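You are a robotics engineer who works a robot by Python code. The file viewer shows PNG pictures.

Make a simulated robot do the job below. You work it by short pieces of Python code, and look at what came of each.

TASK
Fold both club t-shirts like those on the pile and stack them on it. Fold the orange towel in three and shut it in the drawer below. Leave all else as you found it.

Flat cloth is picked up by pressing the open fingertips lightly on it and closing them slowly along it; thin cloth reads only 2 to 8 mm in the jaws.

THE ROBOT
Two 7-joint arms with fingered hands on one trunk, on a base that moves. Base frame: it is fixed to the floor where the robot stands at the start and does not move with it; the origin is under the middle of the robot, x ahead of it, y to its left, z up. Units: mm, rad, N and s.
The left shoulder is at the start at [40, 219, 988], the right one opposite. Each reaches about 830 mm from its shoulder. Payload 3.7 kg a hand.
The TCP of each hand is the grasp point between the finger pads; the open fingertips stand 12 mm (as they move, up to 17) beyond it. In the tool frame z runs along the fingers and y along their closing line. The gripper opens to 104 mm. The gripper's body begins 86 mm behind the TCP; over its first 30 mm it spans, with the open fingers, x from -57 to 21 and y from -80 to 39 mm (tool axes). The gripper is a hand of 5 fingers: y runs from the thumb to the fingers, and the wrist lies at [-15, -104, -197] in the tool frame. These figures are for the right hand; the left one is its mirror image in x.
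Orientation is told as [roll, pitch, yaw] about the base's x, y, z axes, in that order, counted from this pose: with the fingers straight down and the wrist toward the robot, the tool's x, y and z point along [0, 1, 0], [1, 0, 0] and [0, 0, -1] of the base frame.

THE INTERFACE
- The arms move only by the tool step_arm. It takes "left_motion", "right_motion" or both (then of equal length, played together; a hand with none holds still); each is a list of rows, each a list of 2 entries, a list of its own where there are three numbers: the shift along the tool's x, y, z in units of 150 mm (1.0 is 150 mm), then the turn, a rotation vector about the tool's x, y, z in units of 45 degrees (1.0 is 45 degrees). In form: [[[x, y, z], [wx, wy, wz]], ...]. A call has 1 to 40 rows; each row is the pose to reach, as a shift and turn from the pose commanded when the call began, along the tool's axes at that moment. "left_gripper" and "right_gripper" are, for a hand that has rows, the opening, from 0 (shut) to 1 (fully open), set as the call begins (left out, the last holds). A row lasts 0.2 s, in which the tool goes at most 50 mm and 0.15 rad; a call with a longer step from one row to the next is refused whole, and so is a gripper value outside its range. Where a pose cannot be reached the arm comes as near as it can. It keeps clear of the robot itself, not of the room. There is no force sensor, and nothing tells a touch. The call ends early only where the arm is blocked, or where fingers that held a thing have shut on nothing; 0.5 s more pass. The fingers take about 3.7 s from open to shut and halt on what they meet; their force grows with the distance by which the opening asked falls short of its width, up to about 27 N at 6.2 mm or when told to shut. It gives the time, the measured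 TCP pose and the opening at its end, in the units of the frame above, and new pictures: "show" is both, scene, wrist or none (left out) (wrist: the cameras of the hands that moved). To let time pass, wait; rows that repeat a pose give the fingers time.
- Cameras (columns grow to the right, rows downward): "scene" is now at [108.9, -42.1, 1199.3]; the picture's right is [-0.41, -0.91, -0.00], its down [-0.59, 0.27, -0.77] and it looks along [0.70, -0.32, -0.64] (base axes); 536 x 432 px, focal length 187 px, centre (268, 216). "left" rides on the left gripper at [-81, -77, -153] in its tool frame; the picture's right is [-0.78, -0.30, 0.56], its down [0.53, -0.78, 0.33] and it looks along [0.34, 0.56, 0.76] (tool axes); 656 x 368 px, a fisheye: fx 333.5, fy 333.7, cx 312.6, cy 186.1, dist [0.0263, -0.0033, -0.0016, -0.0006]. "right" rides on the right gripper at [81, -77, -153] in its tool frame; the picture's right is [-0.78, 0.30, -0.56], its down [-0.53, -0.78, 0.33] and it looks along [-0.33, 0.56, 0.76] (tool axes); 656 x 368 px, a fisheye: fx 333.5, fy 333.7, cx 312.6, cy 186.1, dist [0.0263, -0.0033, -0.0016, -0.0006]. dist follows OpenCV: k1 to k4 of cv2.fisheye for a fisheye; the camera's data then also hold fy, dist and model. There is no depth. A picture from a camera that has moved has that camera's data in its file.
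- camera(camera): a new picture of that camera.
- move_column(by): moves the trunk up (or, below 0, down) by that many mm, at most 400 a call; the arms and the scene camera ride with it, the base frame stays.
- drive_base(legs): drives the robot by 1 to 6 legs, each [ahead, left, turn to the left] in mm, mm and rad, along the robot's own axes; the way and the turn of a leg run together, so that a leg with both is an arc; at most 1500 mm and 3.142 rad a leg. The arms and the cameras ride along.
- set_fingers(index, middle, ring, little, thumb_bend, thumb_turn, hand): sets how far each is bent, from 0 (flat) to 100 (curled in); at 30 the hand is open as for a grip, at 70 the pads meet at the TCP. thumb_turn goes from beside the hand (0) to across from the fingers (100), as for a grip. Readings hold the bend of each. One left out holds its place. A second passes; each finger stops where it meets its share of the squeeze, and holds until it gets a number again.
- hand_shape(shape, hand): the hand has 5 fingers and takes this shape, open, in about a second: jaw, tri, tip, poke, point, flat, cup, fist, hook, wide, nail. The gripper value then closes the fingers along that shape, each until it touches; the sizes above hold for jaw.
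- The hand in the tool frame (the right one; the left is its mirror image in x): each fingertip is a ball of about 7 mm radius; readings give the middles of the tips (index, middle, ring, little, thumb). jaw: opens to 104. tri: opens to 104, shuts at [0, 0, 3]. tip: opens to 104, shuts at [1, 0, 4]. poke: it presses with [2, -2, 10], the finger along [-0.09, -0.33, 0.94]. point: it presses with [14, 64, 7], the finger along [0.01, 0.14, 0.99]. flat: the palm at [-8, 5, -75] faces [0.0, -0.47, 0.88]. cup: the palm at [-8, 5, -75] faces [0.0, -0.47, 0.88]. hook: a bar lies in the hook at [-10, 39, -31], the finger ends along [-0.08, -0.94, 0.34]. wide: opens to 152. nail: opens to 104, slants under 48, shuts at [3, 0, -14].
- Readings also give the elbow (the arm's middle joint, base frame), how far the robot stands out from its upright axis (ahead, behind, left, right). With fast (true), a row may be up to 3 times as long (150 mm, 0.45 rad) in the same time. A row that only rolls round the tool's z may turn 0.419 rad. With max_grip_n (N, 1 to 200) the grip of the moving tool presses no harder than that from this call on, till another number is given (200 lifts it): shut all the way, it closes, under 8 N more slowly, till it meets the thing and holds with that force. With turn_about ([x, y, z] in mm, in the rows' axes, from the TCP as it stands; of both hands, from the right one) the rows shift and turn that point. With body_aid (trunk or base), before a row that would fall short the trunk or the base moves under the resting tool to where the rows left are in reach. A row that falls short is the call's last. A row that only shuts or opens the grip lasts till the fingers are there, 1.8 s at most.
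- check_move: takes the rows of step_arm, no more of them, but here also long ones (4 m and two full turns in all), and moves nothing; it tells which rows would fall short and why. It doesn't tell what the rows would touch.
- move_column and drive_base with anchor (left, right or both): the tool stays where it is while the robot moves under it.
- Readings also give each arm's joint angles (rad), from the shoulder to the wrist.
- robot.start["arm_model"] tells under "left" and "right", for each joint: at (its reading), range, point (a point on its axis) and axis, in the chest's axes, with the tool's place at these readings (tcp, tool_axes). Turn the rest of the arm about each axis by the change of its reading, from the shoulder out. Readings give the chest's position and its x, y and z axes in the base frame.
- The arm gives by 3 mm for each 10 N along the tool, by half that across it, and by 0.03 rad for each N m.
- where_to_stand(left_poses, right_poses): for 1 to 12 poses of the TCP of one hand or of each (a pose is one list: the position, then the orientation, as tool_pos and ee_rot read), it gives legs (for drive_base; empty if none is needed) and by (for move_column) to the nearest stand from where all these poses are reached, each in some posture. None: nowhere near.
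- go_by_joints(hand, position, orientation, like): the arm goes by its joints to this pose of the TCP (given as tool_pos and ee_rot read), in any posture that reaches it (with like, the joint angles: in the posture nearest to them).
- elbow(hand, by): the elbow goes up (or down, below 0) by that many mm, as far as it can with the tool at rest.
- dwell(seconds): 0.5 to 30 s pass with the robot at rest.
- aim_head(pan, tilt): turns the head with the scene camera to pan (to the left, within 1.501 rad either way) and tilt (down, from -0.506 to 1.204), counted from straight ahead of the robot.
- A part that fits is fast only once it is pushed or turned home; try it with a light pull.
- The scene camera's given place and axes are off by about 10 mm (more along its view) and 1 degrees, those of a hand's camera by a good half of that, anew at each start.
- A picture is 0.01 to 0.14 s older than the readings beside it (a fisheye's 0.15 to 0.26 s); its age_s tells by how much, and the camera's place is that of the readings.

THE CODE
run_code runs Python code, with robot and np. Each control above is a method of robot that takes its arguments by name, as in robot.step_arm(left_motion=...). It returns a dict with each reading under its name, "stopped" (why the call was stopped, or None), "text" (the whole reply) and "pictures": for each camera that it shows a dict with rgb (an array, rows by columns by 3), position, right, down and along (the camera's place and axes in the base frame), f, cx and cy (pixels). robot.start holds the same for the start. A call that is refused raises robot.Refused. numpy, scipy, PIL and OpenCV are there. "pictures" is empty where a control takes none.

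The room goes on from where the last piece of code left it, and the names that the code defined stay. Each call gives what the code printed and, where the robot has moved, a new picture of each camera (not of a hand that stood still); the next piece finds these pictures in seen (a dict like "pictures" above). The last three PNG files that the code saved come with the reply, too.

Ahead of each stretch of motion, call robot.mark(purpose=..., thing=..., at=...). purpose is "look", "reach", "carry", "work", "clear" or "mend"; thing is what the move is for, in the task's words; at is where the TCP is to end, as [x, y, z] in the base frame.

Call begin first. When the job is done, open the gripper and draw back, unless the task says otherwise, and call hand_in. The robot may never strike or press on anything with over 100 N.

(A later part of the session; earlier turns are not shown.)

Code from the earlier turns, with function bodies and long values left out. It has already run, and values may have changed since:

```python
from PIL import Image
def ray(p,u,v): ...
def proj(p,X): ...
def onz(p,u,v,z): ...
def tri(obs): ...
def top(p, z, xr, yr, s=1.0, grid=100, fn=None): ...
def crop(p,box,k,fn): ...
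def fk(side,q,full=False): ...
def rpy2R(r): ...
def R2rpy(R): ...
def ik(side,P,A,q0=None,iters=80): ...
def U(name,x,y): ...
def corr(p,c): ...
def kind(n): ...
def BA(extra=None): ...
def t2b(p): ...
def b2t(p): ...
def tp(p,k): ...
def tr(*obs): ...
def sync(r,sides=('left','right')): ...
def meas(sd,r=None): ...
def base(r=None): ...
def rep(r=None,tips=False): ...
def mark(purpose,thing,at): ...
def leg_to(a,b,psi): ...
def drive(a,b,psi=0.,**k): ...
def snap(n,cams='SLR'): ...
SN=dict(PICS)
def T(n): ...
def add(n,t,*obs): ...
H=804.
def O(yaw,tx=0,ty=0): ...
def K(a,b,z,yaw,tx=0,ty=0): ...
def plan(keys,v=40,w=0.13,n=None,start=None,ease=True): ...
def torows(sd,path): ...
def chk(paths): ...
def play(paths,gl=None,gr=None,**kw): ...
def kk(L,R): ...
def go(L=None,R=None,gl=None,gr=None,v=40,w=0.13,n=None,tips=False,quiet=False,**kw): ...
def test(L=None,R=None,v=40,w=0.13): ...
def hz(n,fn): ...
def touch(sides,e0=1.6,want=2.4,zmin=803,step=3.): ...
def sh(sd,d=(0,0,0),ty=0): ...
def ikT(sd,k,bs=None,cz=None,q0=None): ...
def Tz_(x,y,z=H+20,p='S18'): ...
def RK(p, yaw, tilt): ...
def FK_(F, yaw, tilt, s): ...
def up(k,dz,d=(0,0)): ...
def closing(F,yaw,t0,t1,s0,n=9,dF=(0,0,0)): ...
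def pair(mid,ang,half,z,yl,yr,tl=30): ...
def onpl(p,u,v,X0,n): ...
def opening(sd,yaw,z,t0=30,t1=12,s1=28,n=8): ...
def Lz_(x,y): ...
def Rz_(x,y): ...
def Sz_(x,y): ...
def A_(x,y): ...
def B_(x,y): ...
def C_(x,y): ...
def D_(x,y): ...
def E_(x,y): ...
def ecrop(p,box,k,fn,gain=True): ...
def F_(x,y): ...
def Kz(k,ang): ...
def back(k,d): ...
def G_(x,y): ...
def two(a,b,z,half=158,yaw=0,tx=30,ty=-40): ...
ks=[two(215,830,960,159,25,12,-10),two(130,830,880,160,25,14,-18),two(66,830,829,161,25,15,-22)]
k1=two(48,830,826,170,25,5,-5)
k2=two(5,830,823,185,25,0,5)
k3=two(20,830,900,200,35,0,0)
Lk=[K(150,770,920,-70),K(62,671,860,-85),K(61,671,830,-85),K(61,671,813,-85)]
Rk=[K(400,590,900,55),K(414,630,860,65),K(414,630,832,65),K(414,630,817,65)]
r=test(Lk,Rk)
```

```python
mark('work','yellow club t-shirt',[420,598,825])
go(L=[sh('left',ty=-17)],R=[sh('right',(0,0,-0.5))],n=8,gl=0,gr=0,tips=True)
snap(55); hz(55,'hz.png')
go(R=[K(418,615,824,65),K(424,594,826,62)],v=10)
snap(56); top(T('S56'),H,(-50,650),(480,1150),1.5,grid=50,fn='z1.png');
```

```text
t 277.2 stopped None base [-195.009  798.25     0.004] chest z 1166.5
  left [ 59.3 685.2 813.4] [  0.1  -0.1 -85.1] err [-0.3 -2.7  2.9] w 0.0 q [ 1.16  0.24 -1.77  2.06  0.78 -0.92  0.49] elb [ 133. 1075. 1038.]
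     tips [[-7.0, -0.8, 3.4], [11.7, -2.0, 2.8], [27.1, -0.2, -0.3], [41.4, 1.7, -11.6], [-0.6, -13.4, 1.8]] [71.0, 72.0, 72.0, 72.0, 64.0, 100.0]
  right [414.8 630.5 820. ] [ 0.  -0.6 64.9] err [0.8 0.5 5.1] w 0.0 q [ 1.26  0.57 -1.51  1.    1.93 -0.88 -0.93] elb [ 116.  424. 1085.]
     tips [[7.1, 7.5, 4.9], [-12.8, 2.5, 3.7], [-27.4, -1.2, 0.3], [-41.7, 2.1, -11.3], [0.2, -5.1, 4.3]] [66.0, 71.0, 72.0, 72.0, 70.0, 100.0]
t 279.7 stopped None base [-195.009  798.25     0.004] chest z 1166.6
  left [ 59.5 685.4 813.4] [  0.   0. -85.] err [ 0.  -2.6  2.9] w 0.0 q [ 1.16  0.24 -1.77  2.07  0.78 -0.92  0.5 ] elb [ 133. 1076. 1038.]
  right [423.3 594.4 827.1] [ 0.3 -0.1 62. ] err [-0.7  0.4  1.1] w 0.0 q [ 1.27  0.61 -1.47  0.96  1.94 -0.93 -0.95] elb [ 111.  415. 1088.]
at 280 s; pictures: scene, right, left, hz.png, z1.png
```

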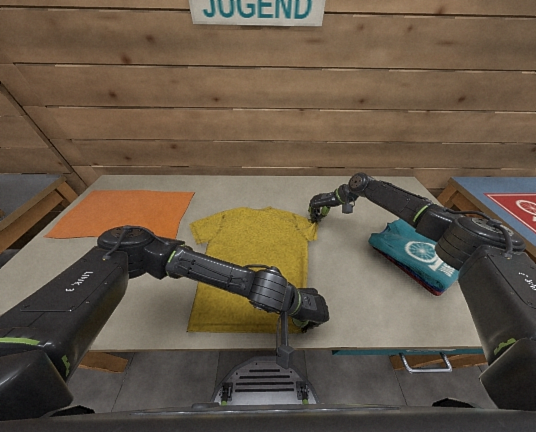

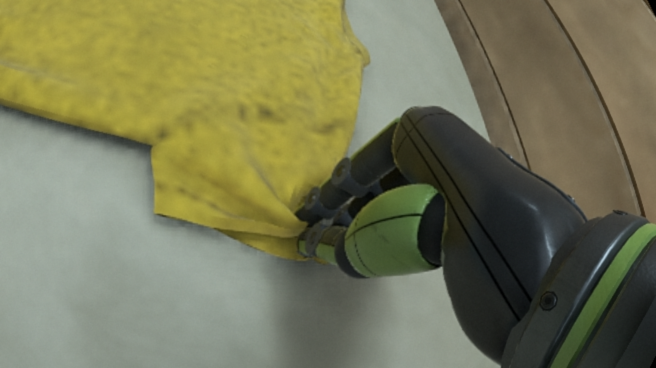

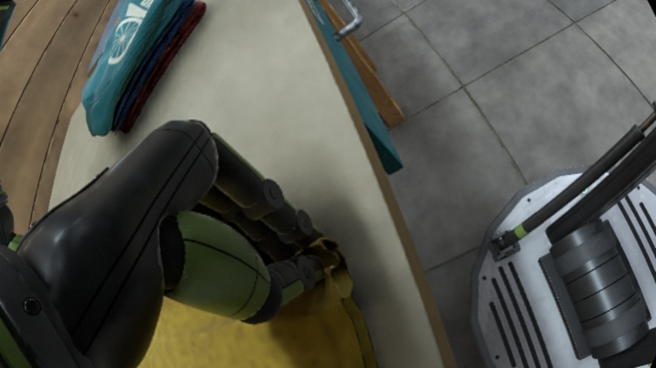

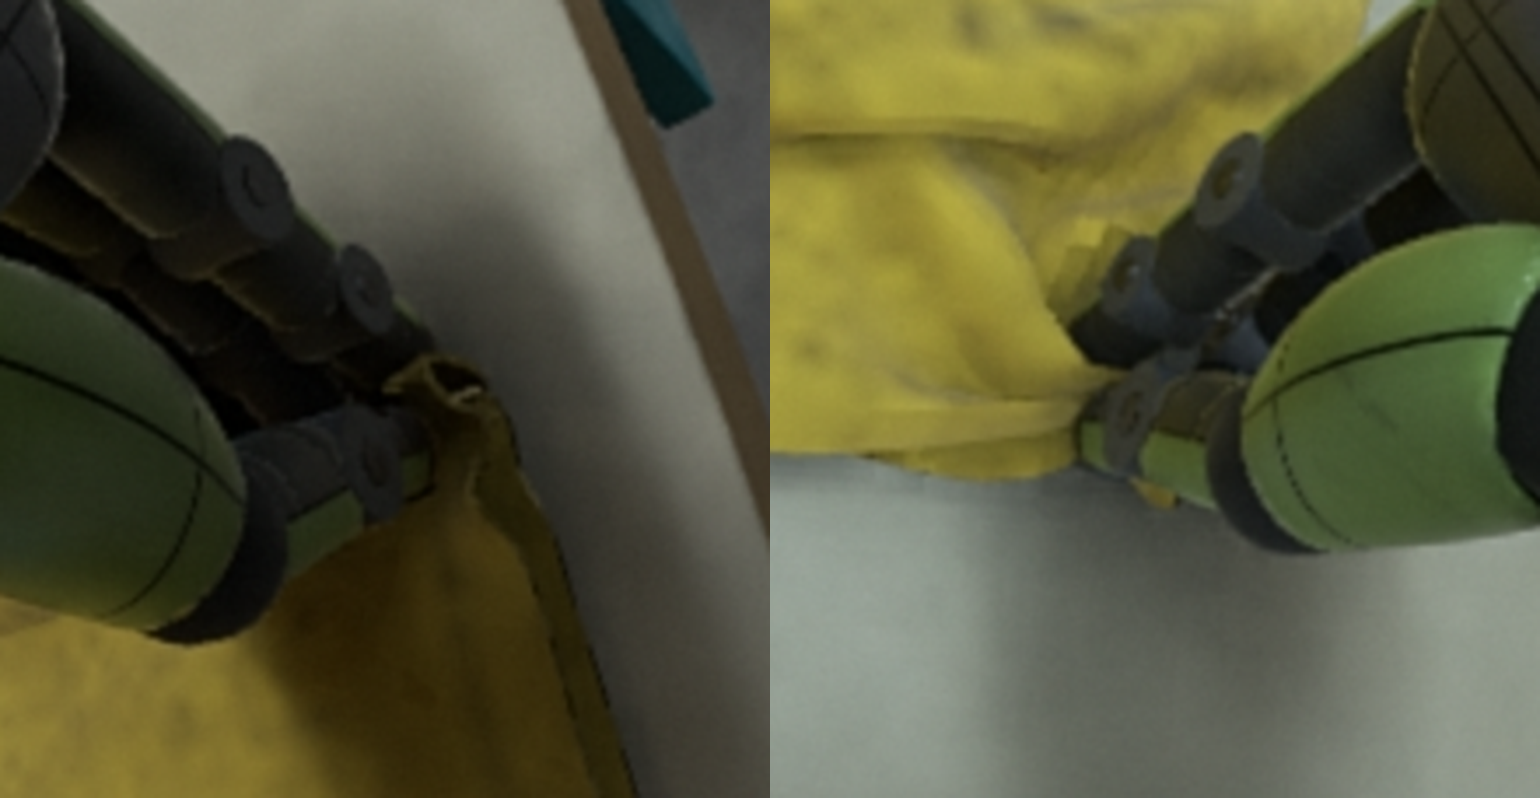

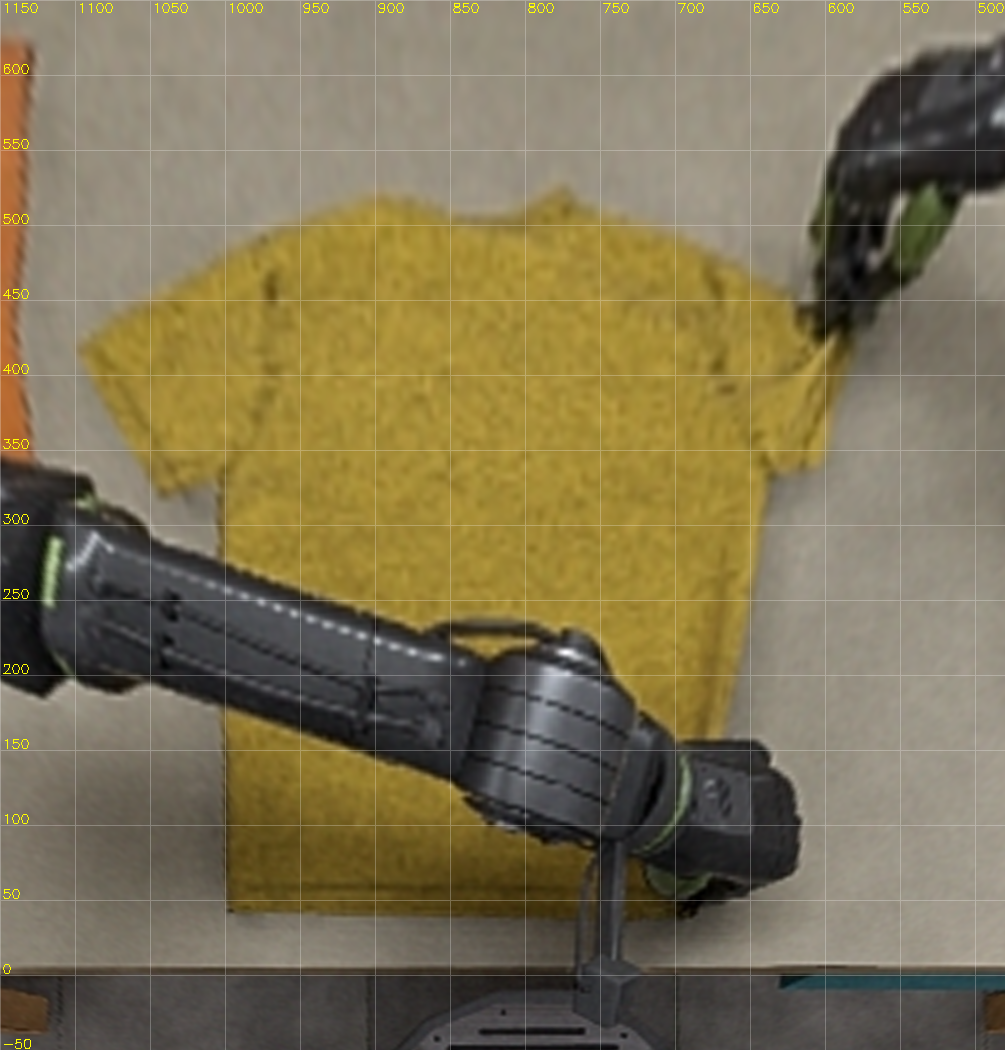

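```python
Lk=[K(60,692,830,-85),K(60,721,843,-85,-12),K(60,748,836,-85,-25),K(60,759,828,-85,-30)]
Rk=[K(424,618,860,60),K(424,722,912,52,-5),K(424,818,868,45,-12),K(424,853,830,45,-15)]
r=test(Lk,Rk)
if 'every row' in r['text']:
    mark('work','yellow club t-shirt',[424,853,830])
    go(Lk,Rk,v=25)
    snap(57)
    top(T('S57'),H+5,(-50,650),(480,1150),1.5,grid=50,fn='z1.png')
```

```text
every row is in reach
left fingertips at the last pose, as now bent (base frame): [[857.0, 97.0, 825.0], [876.0, 96.0, 823.0], [891.0, 94.0, 826.0], [907.0, 96.0, 837.0], [865.0, 109.0, 819.0]]
right fingertips at the last pose, as now bent (base frame): [[1241.0, 118.0, 824.0], [1248.0, 99.0, 829.0], [1253.0, 87.0, 836.0], [1264.0, 79.0, 850.0], [1235.0, 106.0, 828.0]]
t 283.8 stopped None base [-195.009  798.25     0.004] chest z 1166.4
  left [ 60.7 758.4 828. ] [ -2.9 -29.8 -84.3] err [ 0.7 -0.6  0. ] w 0.0 q [ 0.98  0.78 -1.8   2.19  0.63 -0.17  0.26] elb [  43. 1228. 1030.]
  right [423.4 854.1 830.9] [-10.7  10.4  44.1] err [-0.6  1.1  0.9] w 0.0 q [ 1.43 -0.05 -1.8   0.82  1.35 -0.88  0.16] elb [ 162.  615. 1118.]
at 284 s; pictures: scene, right, left, z1.png
```

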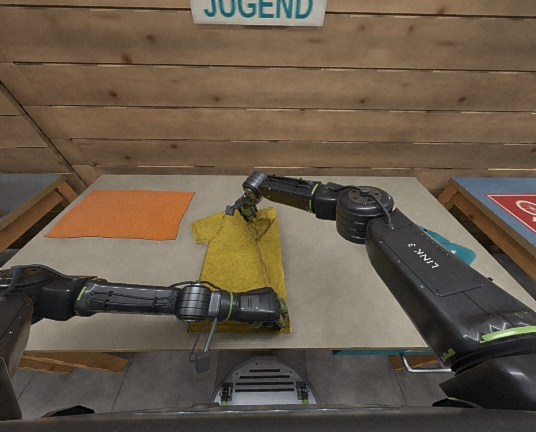

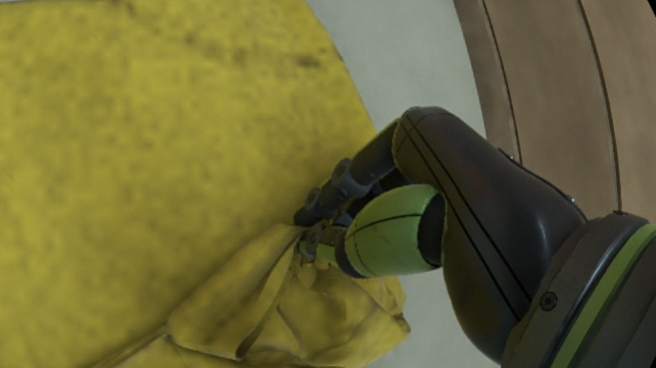

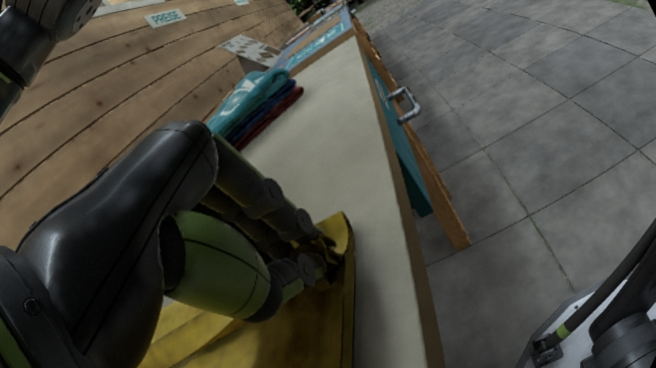

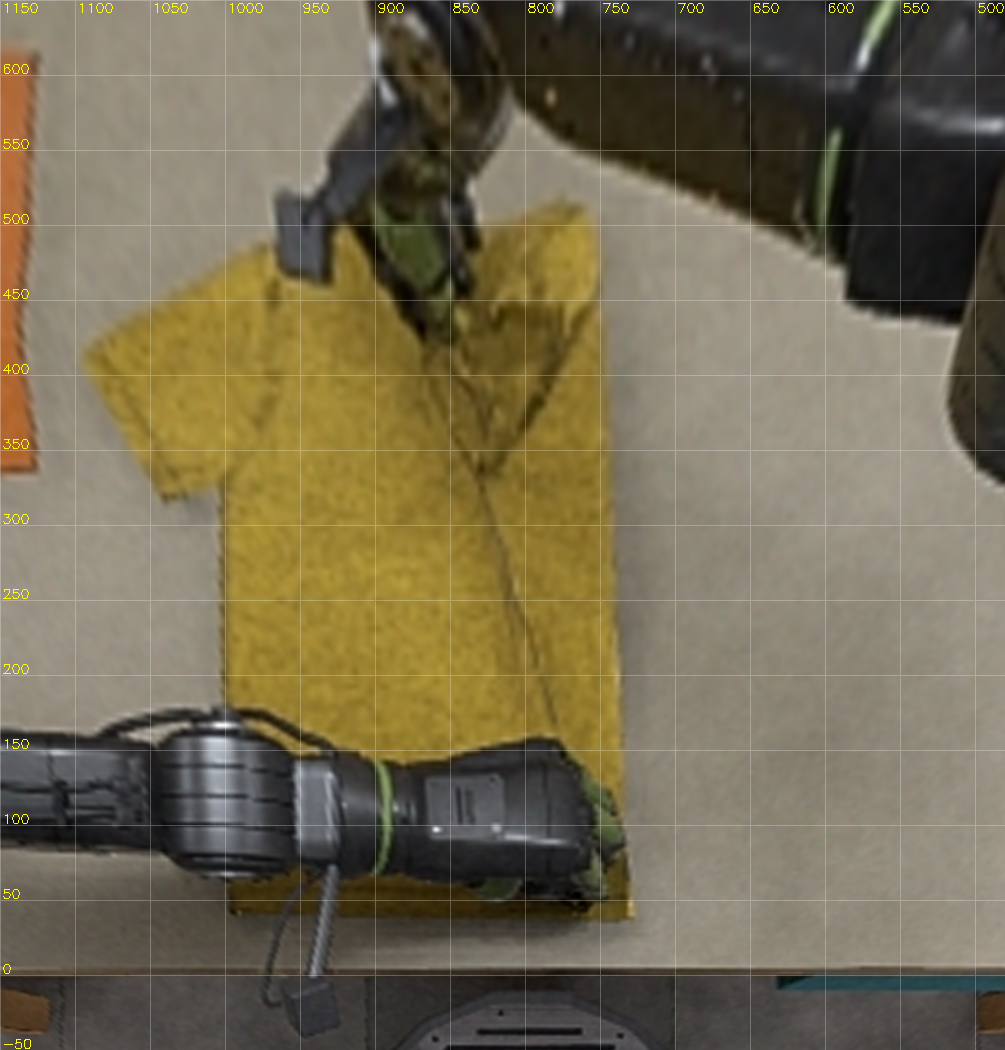

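```python
Rk=[K(428,805,880,46,-10),K(430,735,922,50,-5),K(428,785,880,46,-10),K(426,820,832,45,-15)]
r=test(None,Rk)
if 'every row' in r['text']:
    mark('mend','yellow club t-shirt',[426,820,832])
    go(None,Rk,v=22)
    snap(58)
    top(T('S58'),H+5,(-50,650),(480,1150),1.5,grid=50,fn='z1.png')
```

```text
every row is in reach
right fingertips at the last pose, as now bent (base frame): [[1236.0, 85.0, 826.0], [1242.0, 67.0, 831.0], [1248.0, 55.0, 838.0], [1259.0, 47.0, 852.0], [1230.0, 74.0, 831.0]]
t 287.2 stopped None base [-195.009  798.25     0.004] chest z 1167.5
  left [ 60.6 758.6 828.1] [ -2.9 -29.8 -84.3] err [ 0.6 -0.4  0.1] w 0.0 q [ 0.98  0.78 -1.8   2.19  0.63 -0.17  0.26] elb [  43. 1228. 1031.]
  right [425.4 820.6 832.9] [-10.7  10.6  44.1] err [-0.6  0.6  0.9] w 0.0 q [ 1.44  0.05 -1.79  0.92  1.34 -0.87  0.16] elb [ 166.  583. 1122.]
at 287 s; pictures: scene, right, z1.png
```

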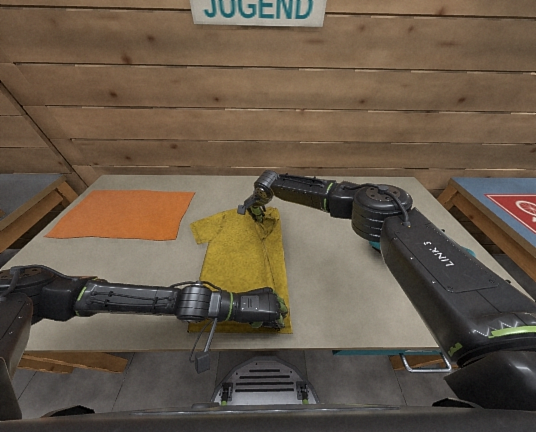

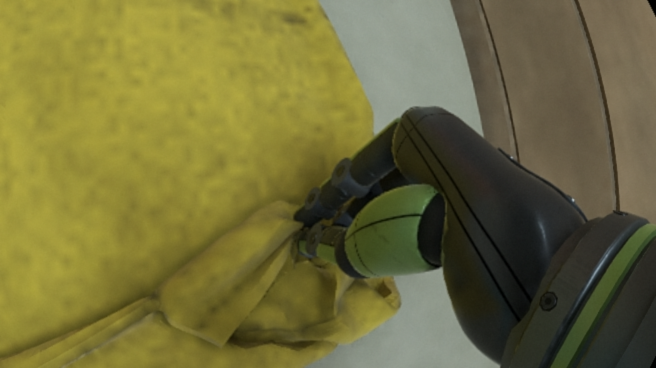

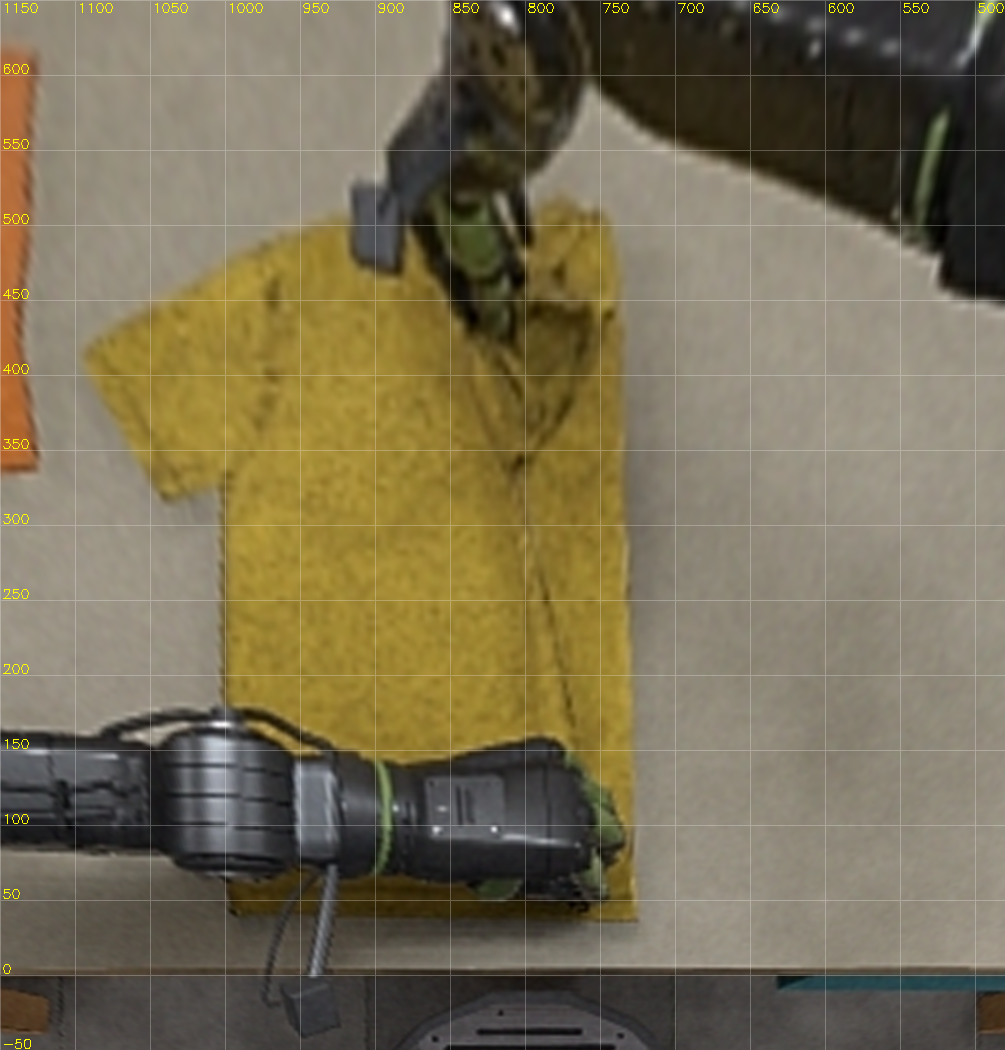

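```python
k1L,k1R=K(59,772,829,-85,5),K(429,822,833,45,12)
Lk=[K(57,805,824,-85,10),K(57,840,824,-85,10),K(62,875,870,-80,8),K(260,1040,930,-60)]
Rk=[K(424,863,829,45,18),K(418,905,828,45,18),K(410,912,880,48,15),K(200,840,940,75)]
r=test([k1L]+Lk,[k1R]+Rk)
if 'every row' in r['text']:
    mark('clear','yellow club t-shirt',[200,840,940])
    go([k1L],[k1R],gl=0.36,gr=0.36,n=7,quiet=True)
    go(Lk,Rk,v=30)
    snap(59)
    top(T('S59'),H+5,(-50,650),(480,1150),1.5,grid=50,fn='z1.png'); crop(SN['L59'],(200,0,656,300),3,'z2.png')
```

```text
every row is in reach
left fingertips at the last pose, as now bent (base frame): [[1115.0, 324.0, 926.0], [1132.0, 333.0, 927.0], [1147.0, 336.0, 930.0], [1161.0, 338.0, 942.0], [1116.0, 340.0, 928.0]]
right fingertips at the last pose, as now bent (base frame): [[1015.0, 156.0, 936.0], [1030.0, 142.0, 937.0], [1041.0, 133.0, 941.0], [1056.0, 129.0, 953.0], [1015.0, 142.0, 938.0]]
t 294.4 stopped None base [-194.912  798.272    0.004] chest z 1166.8
  left [ 259.2 1039.3  930. ] [  0.1   0.  -59.9] err [-0.8 -0.7  0. ] w 39.0 q [ 1.58  1.2  -1.7   1.9   1.81 -0.85 -0.47] elb [ -19. 1306. 1166.]
  right [199.6 840.1 940.9] [ 0.  -0.1 75. ] err [-0.4  0.1  0.9] w 37.4 q [ 1.56  0.5  -1.66  1.98  1.39 -0.85  0.24] elb [ 139.  445. 1164.]
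at 294 s; pictures: scene, right, left, z1.png, z2.png
```

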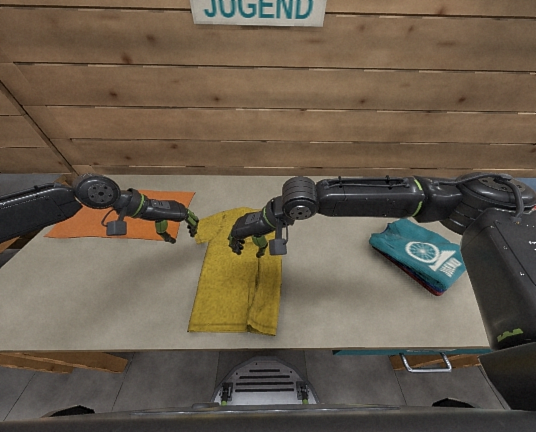

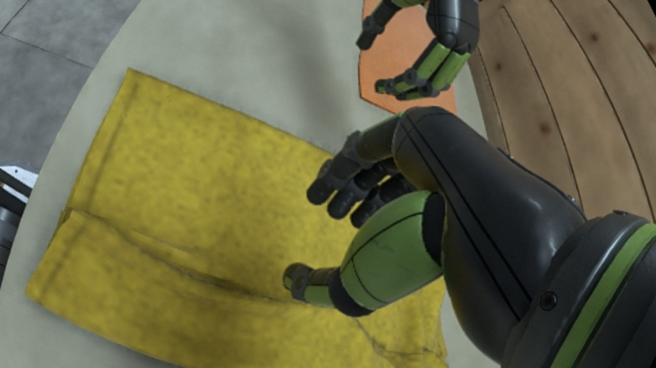

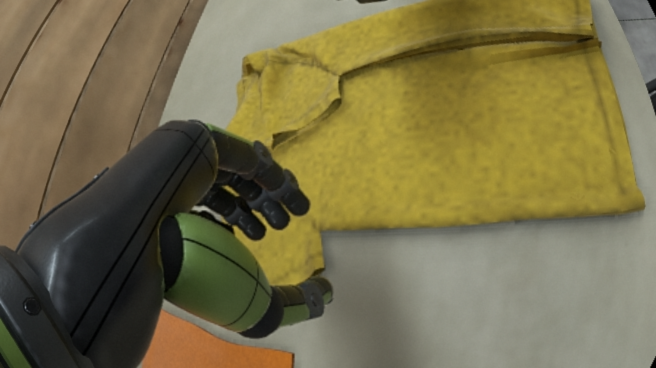

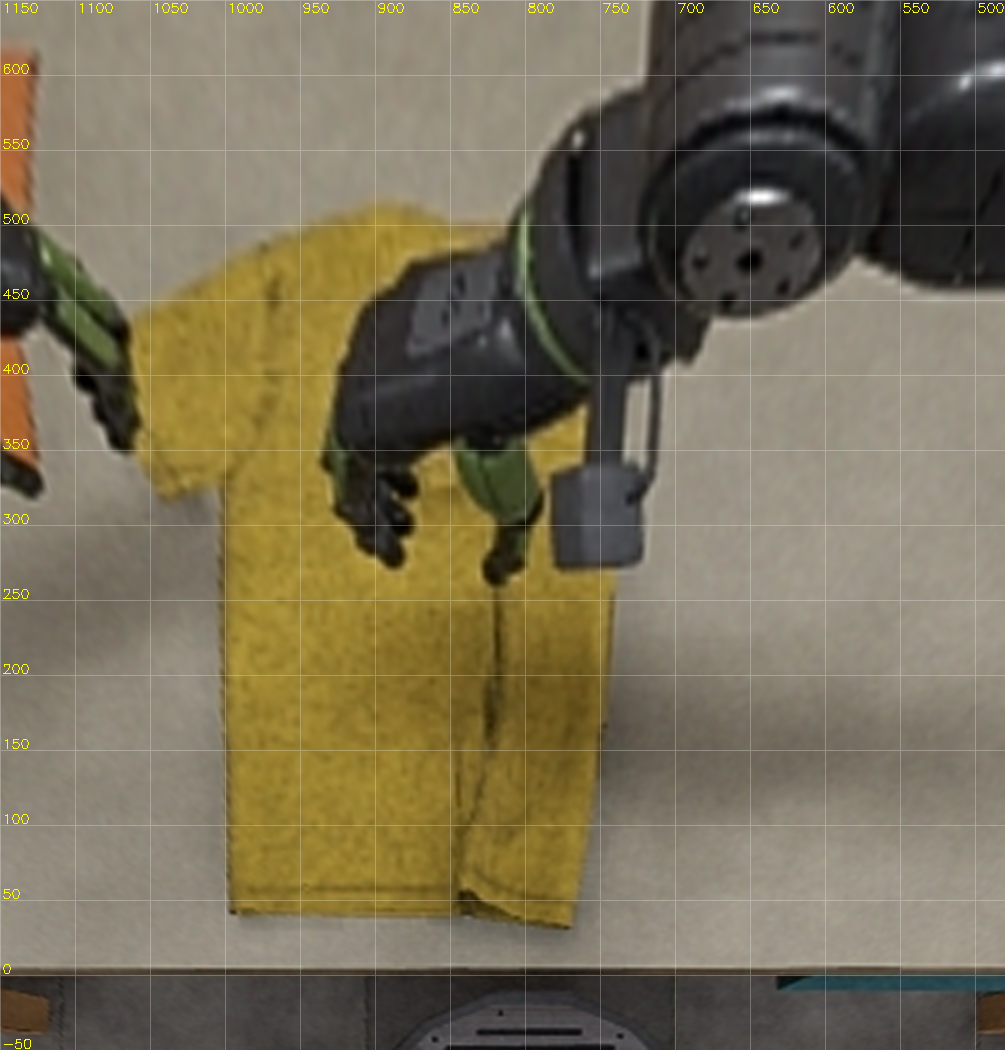

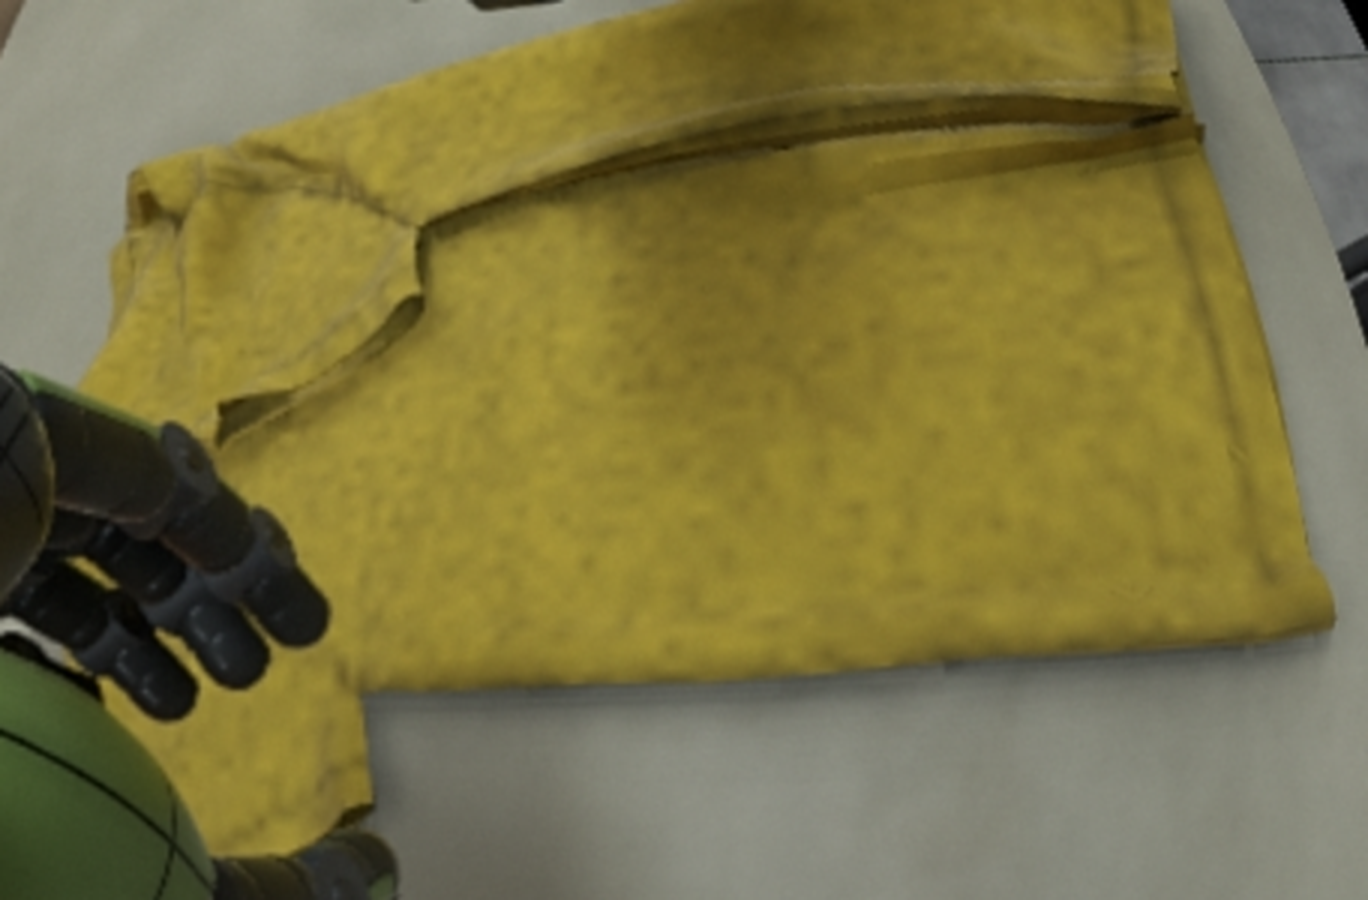

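```python
snap(60)
top(T('S60'),808,(-20,620),(600,1200),1.6,50,'t60.png')
rep()
```

```text
t 294.4 stopped None base [-194.912  798.272    0.004] chest z 1166.8
  left [ 259.2 1039.3  930. ] [  0.1   0.  -59.9] err [-0.8 -0.7  0. ] w 39.0 q [ 1.58  1.2  -1.7   1.9   1.81 -0.85 -0.47] elb [ -19. 1306. 1166.]
  right [199.6 840.1 940.9] [ 0.  -0.1 75. ] err [-0.4  0.1  0.9] w 37.4 q [ 1.56  0.5  -1.66  1.98  1.39 -0.85  0.24] elb [ 139.  445. 1164.]
at 294 s; pictures: t60.png
```

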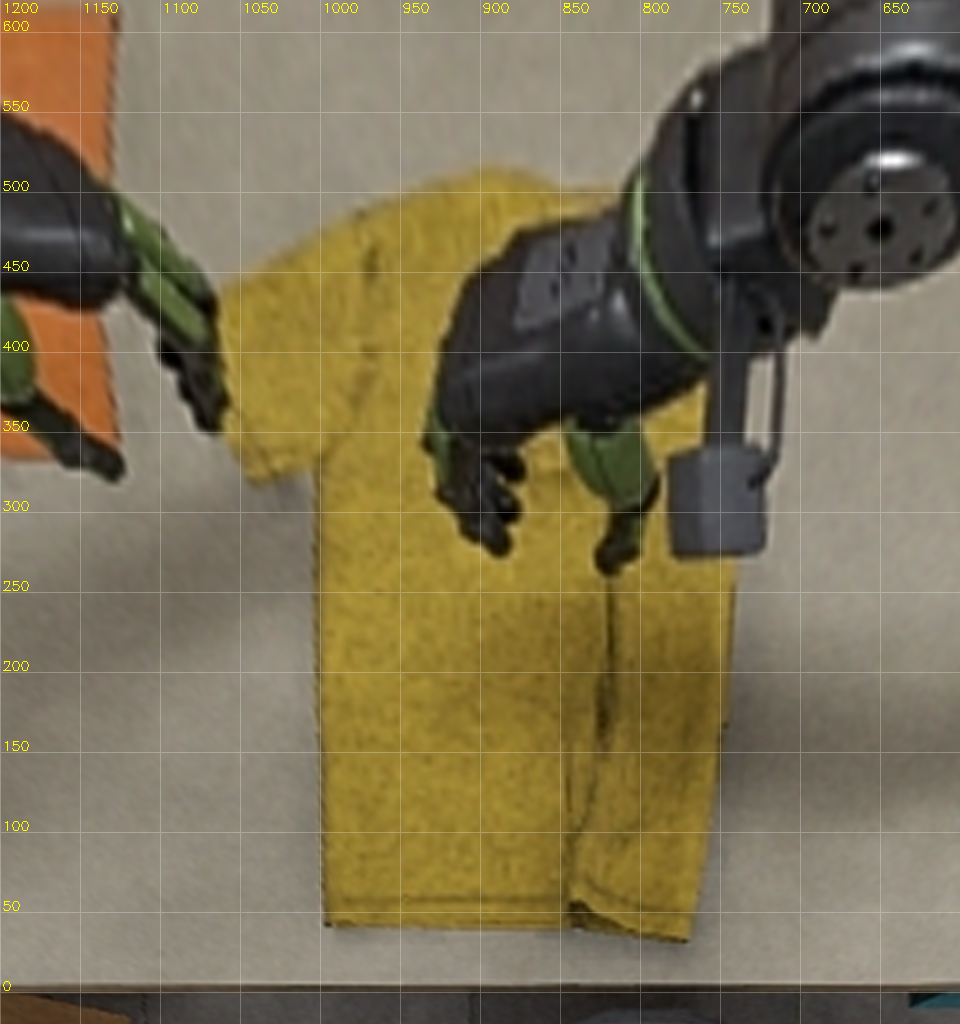

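```python
Image.fromarray(SN['R60']['rgb']).resize((1312,736),Image.LANCZOS).save('r60.png')
Image.fromarray(SN['L60']['rgb']).resize((1312,736),Image.LANCZOS).save('l60.png')
Image.fromarray(SN['S60']['rgb']).resize((1340,1080),Image.LANCZOS).save('s60.png')
```

```text
at 294 s; pictures: r60.png, l60.png, s60.png
```

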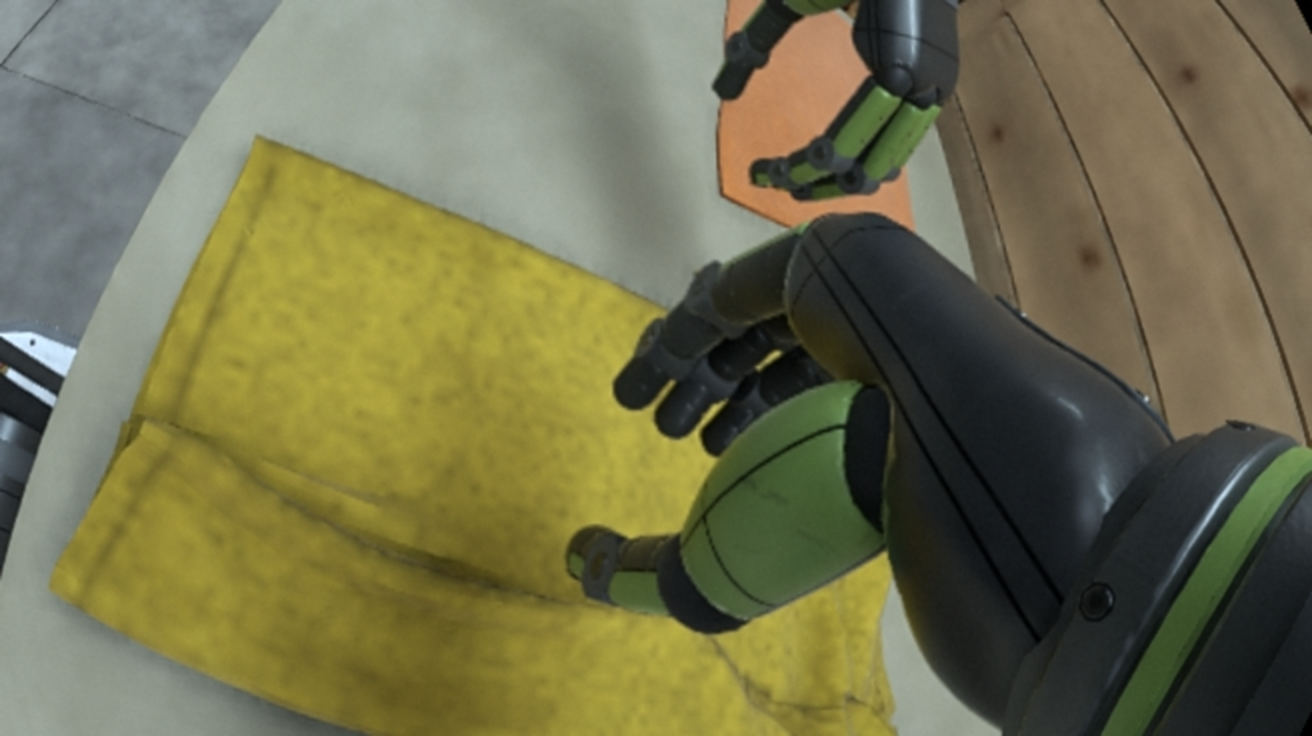

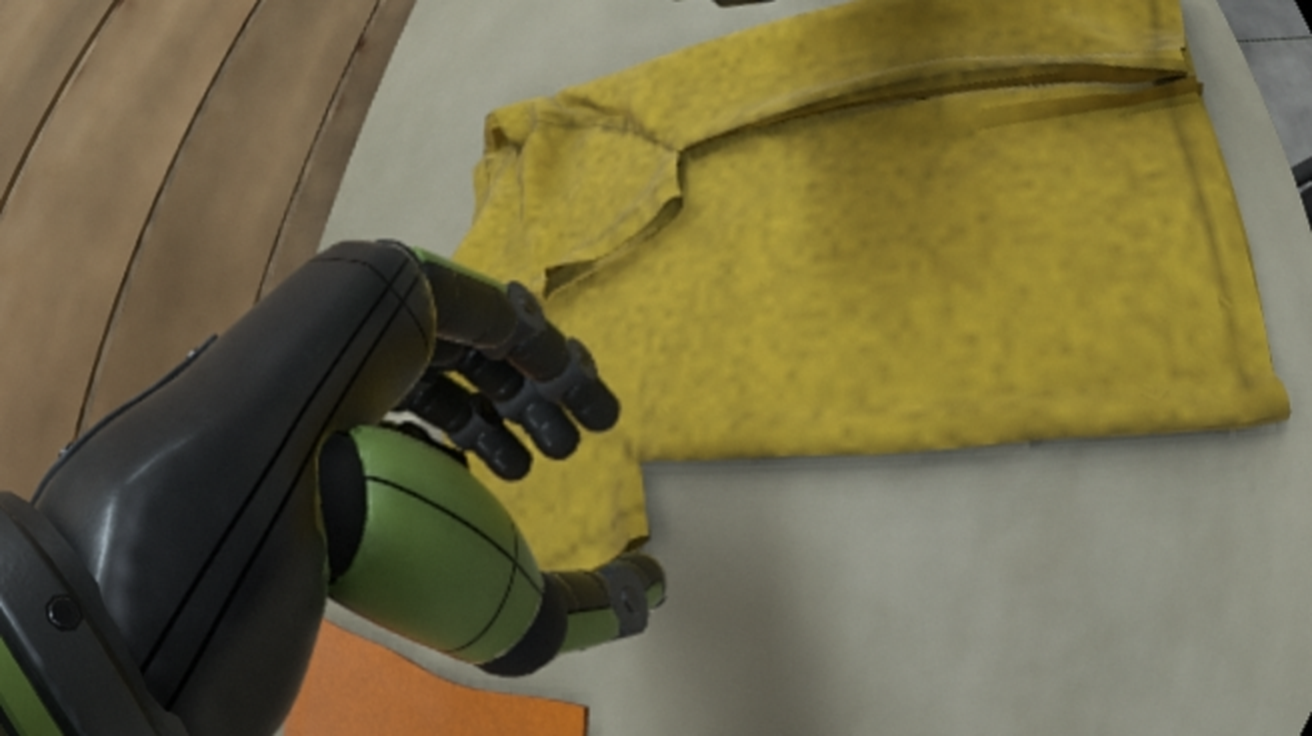

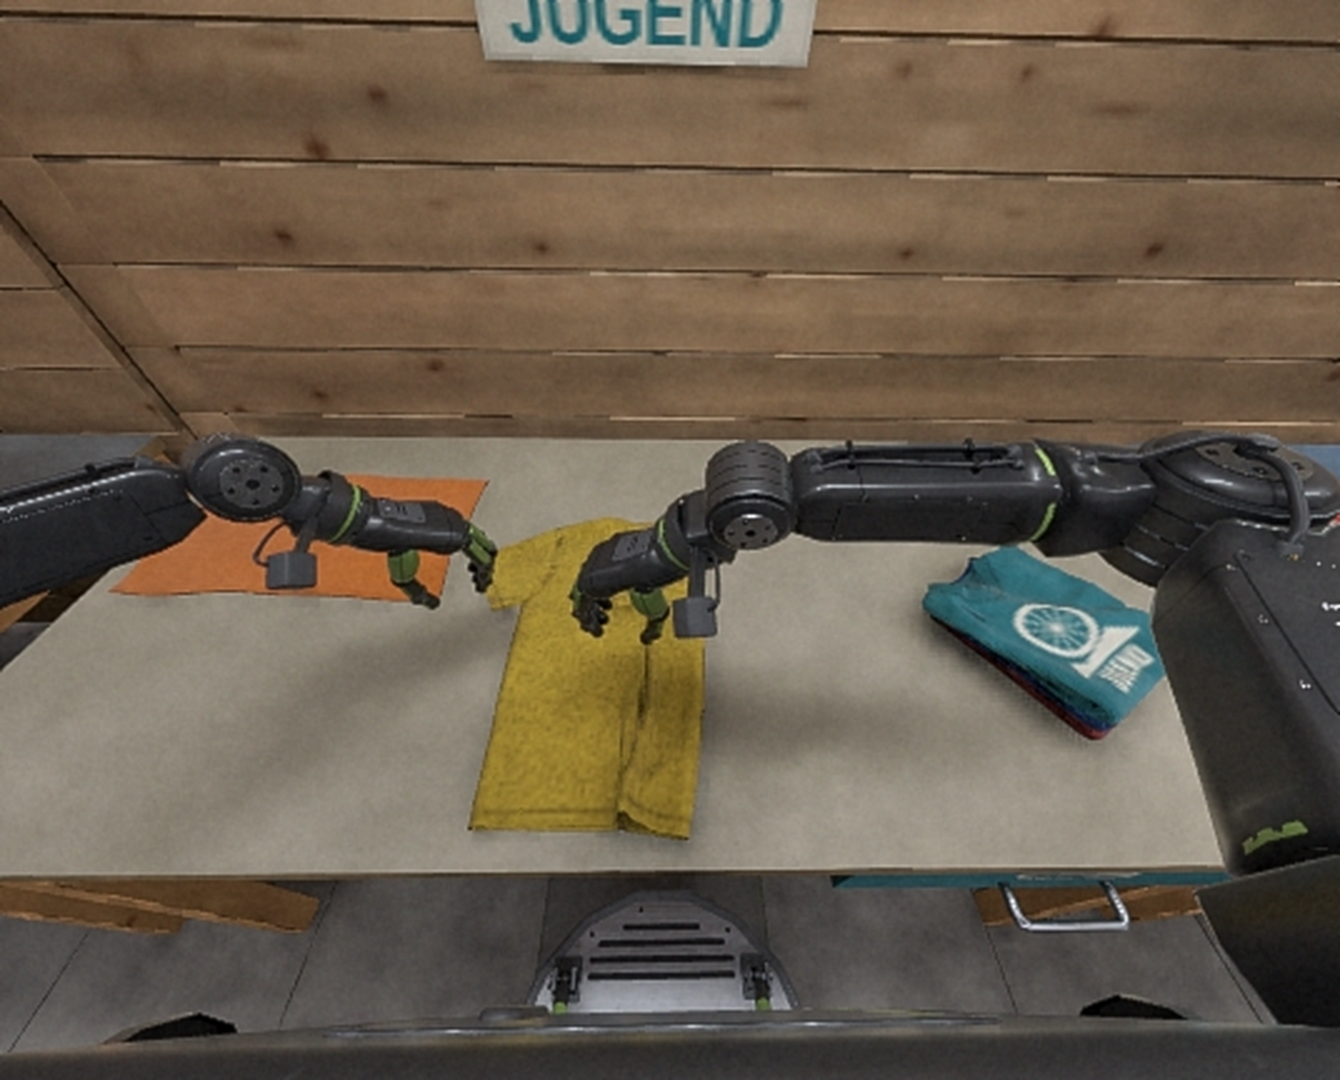

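```python
R1=[K(90,805,870,85),K(62,795,838,85),K(60,794,822,85)]
r=test(None,R1+[K(64,750,818,85),K(64,750,860,85)])
top(T('R60'),810,(0,300),(680,960),3,20,'tr.png')
top(T('L60'),810,(0,560),(680,1120),1.8,20,'tl.png')
```

```text
every row is in reach
right fingertips at the last pose, as now bent (base frame): [[868.0, 116.0, 857.0], [884.0, 111.0, 857.0], [899.0, 107.0, 861.0], [915.0, 103.0, 873.0], [857.0, 63.0, 858.0]]
at 294 s; pictures: scene, tr.png, tl.png
```

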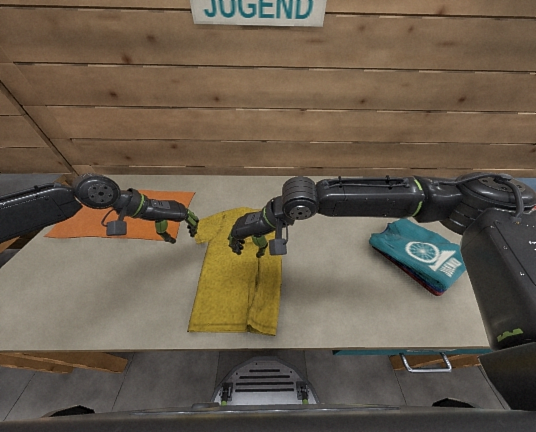

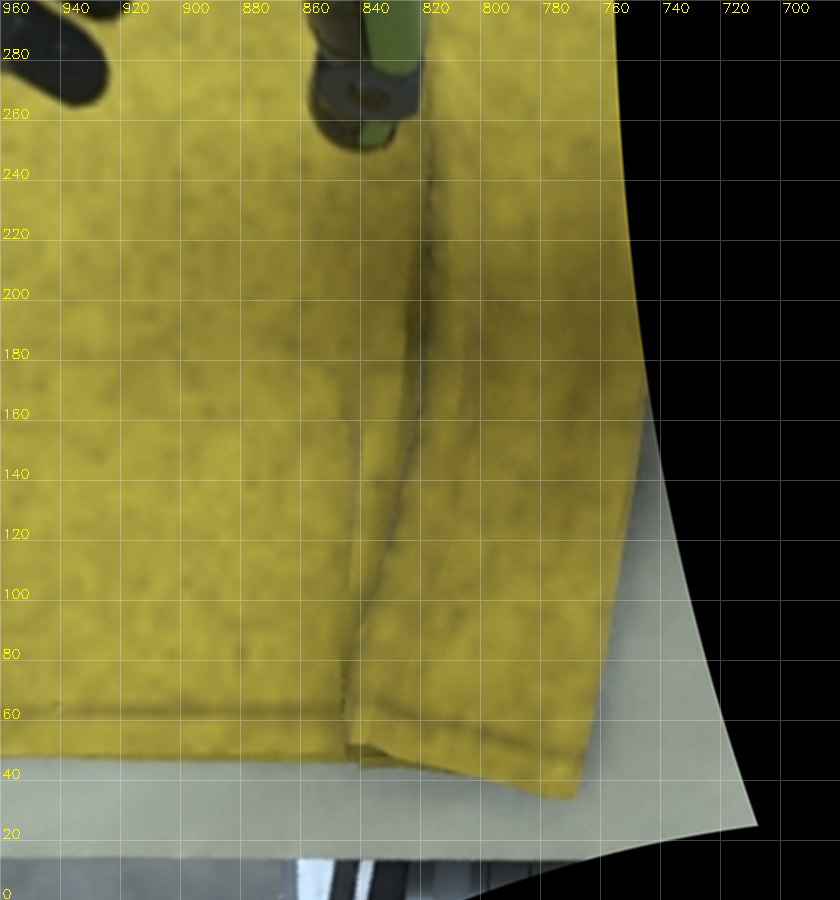

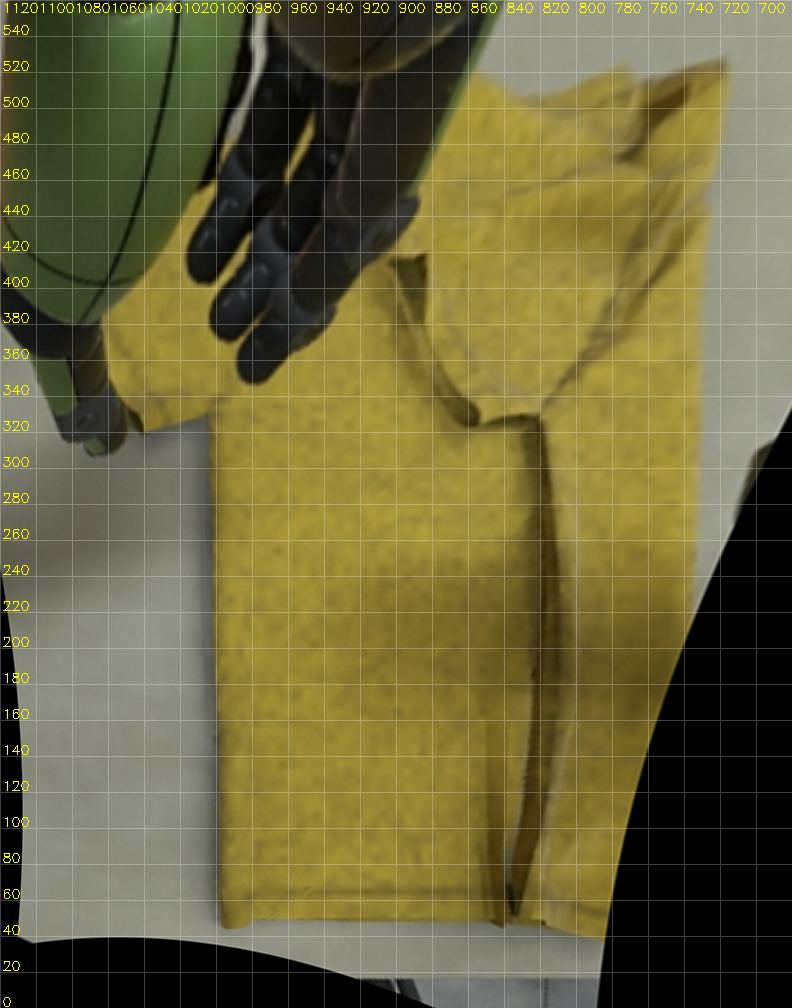

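```python
mark('mend','yellow t-shirt',(62,794,817))
go(None,[K(100,808,885,85),K(64,795,842,85),K(62,794,821,85)],gr=0.2)
touch(['right'],e0=0.2,want=2.4)
snap(61); crop(SN['R61'],(150,80,560,368),3,'r61.png')
```

```text
t 296.3 stopped None base [-194.912  798.272    0.004] chest z 1167.0
  left [ 259.5 1039.4  930. ] [  0.1   0.  -59.9] err [-0.5 -0.6  0. ] w 39.0 q [ 1.59  1.2  -1.72  1.89  1.81 -0.84 -0.48] elb [ -19. 1306. 1167.]
  right [ 61.  794.6 821.8] [-0.1  0.2 84.8] err [-1.   0.6  0.8] w 20.3 q [ 1.26  0.65 -1.87  2.32  0.81 -0.79  0.39] elb [ 101.  404. 1080.]
touch {'right': (np.float64(815.8), np.float64(812.9))}
at 298 s; pictures: scene, right, r61.png
```

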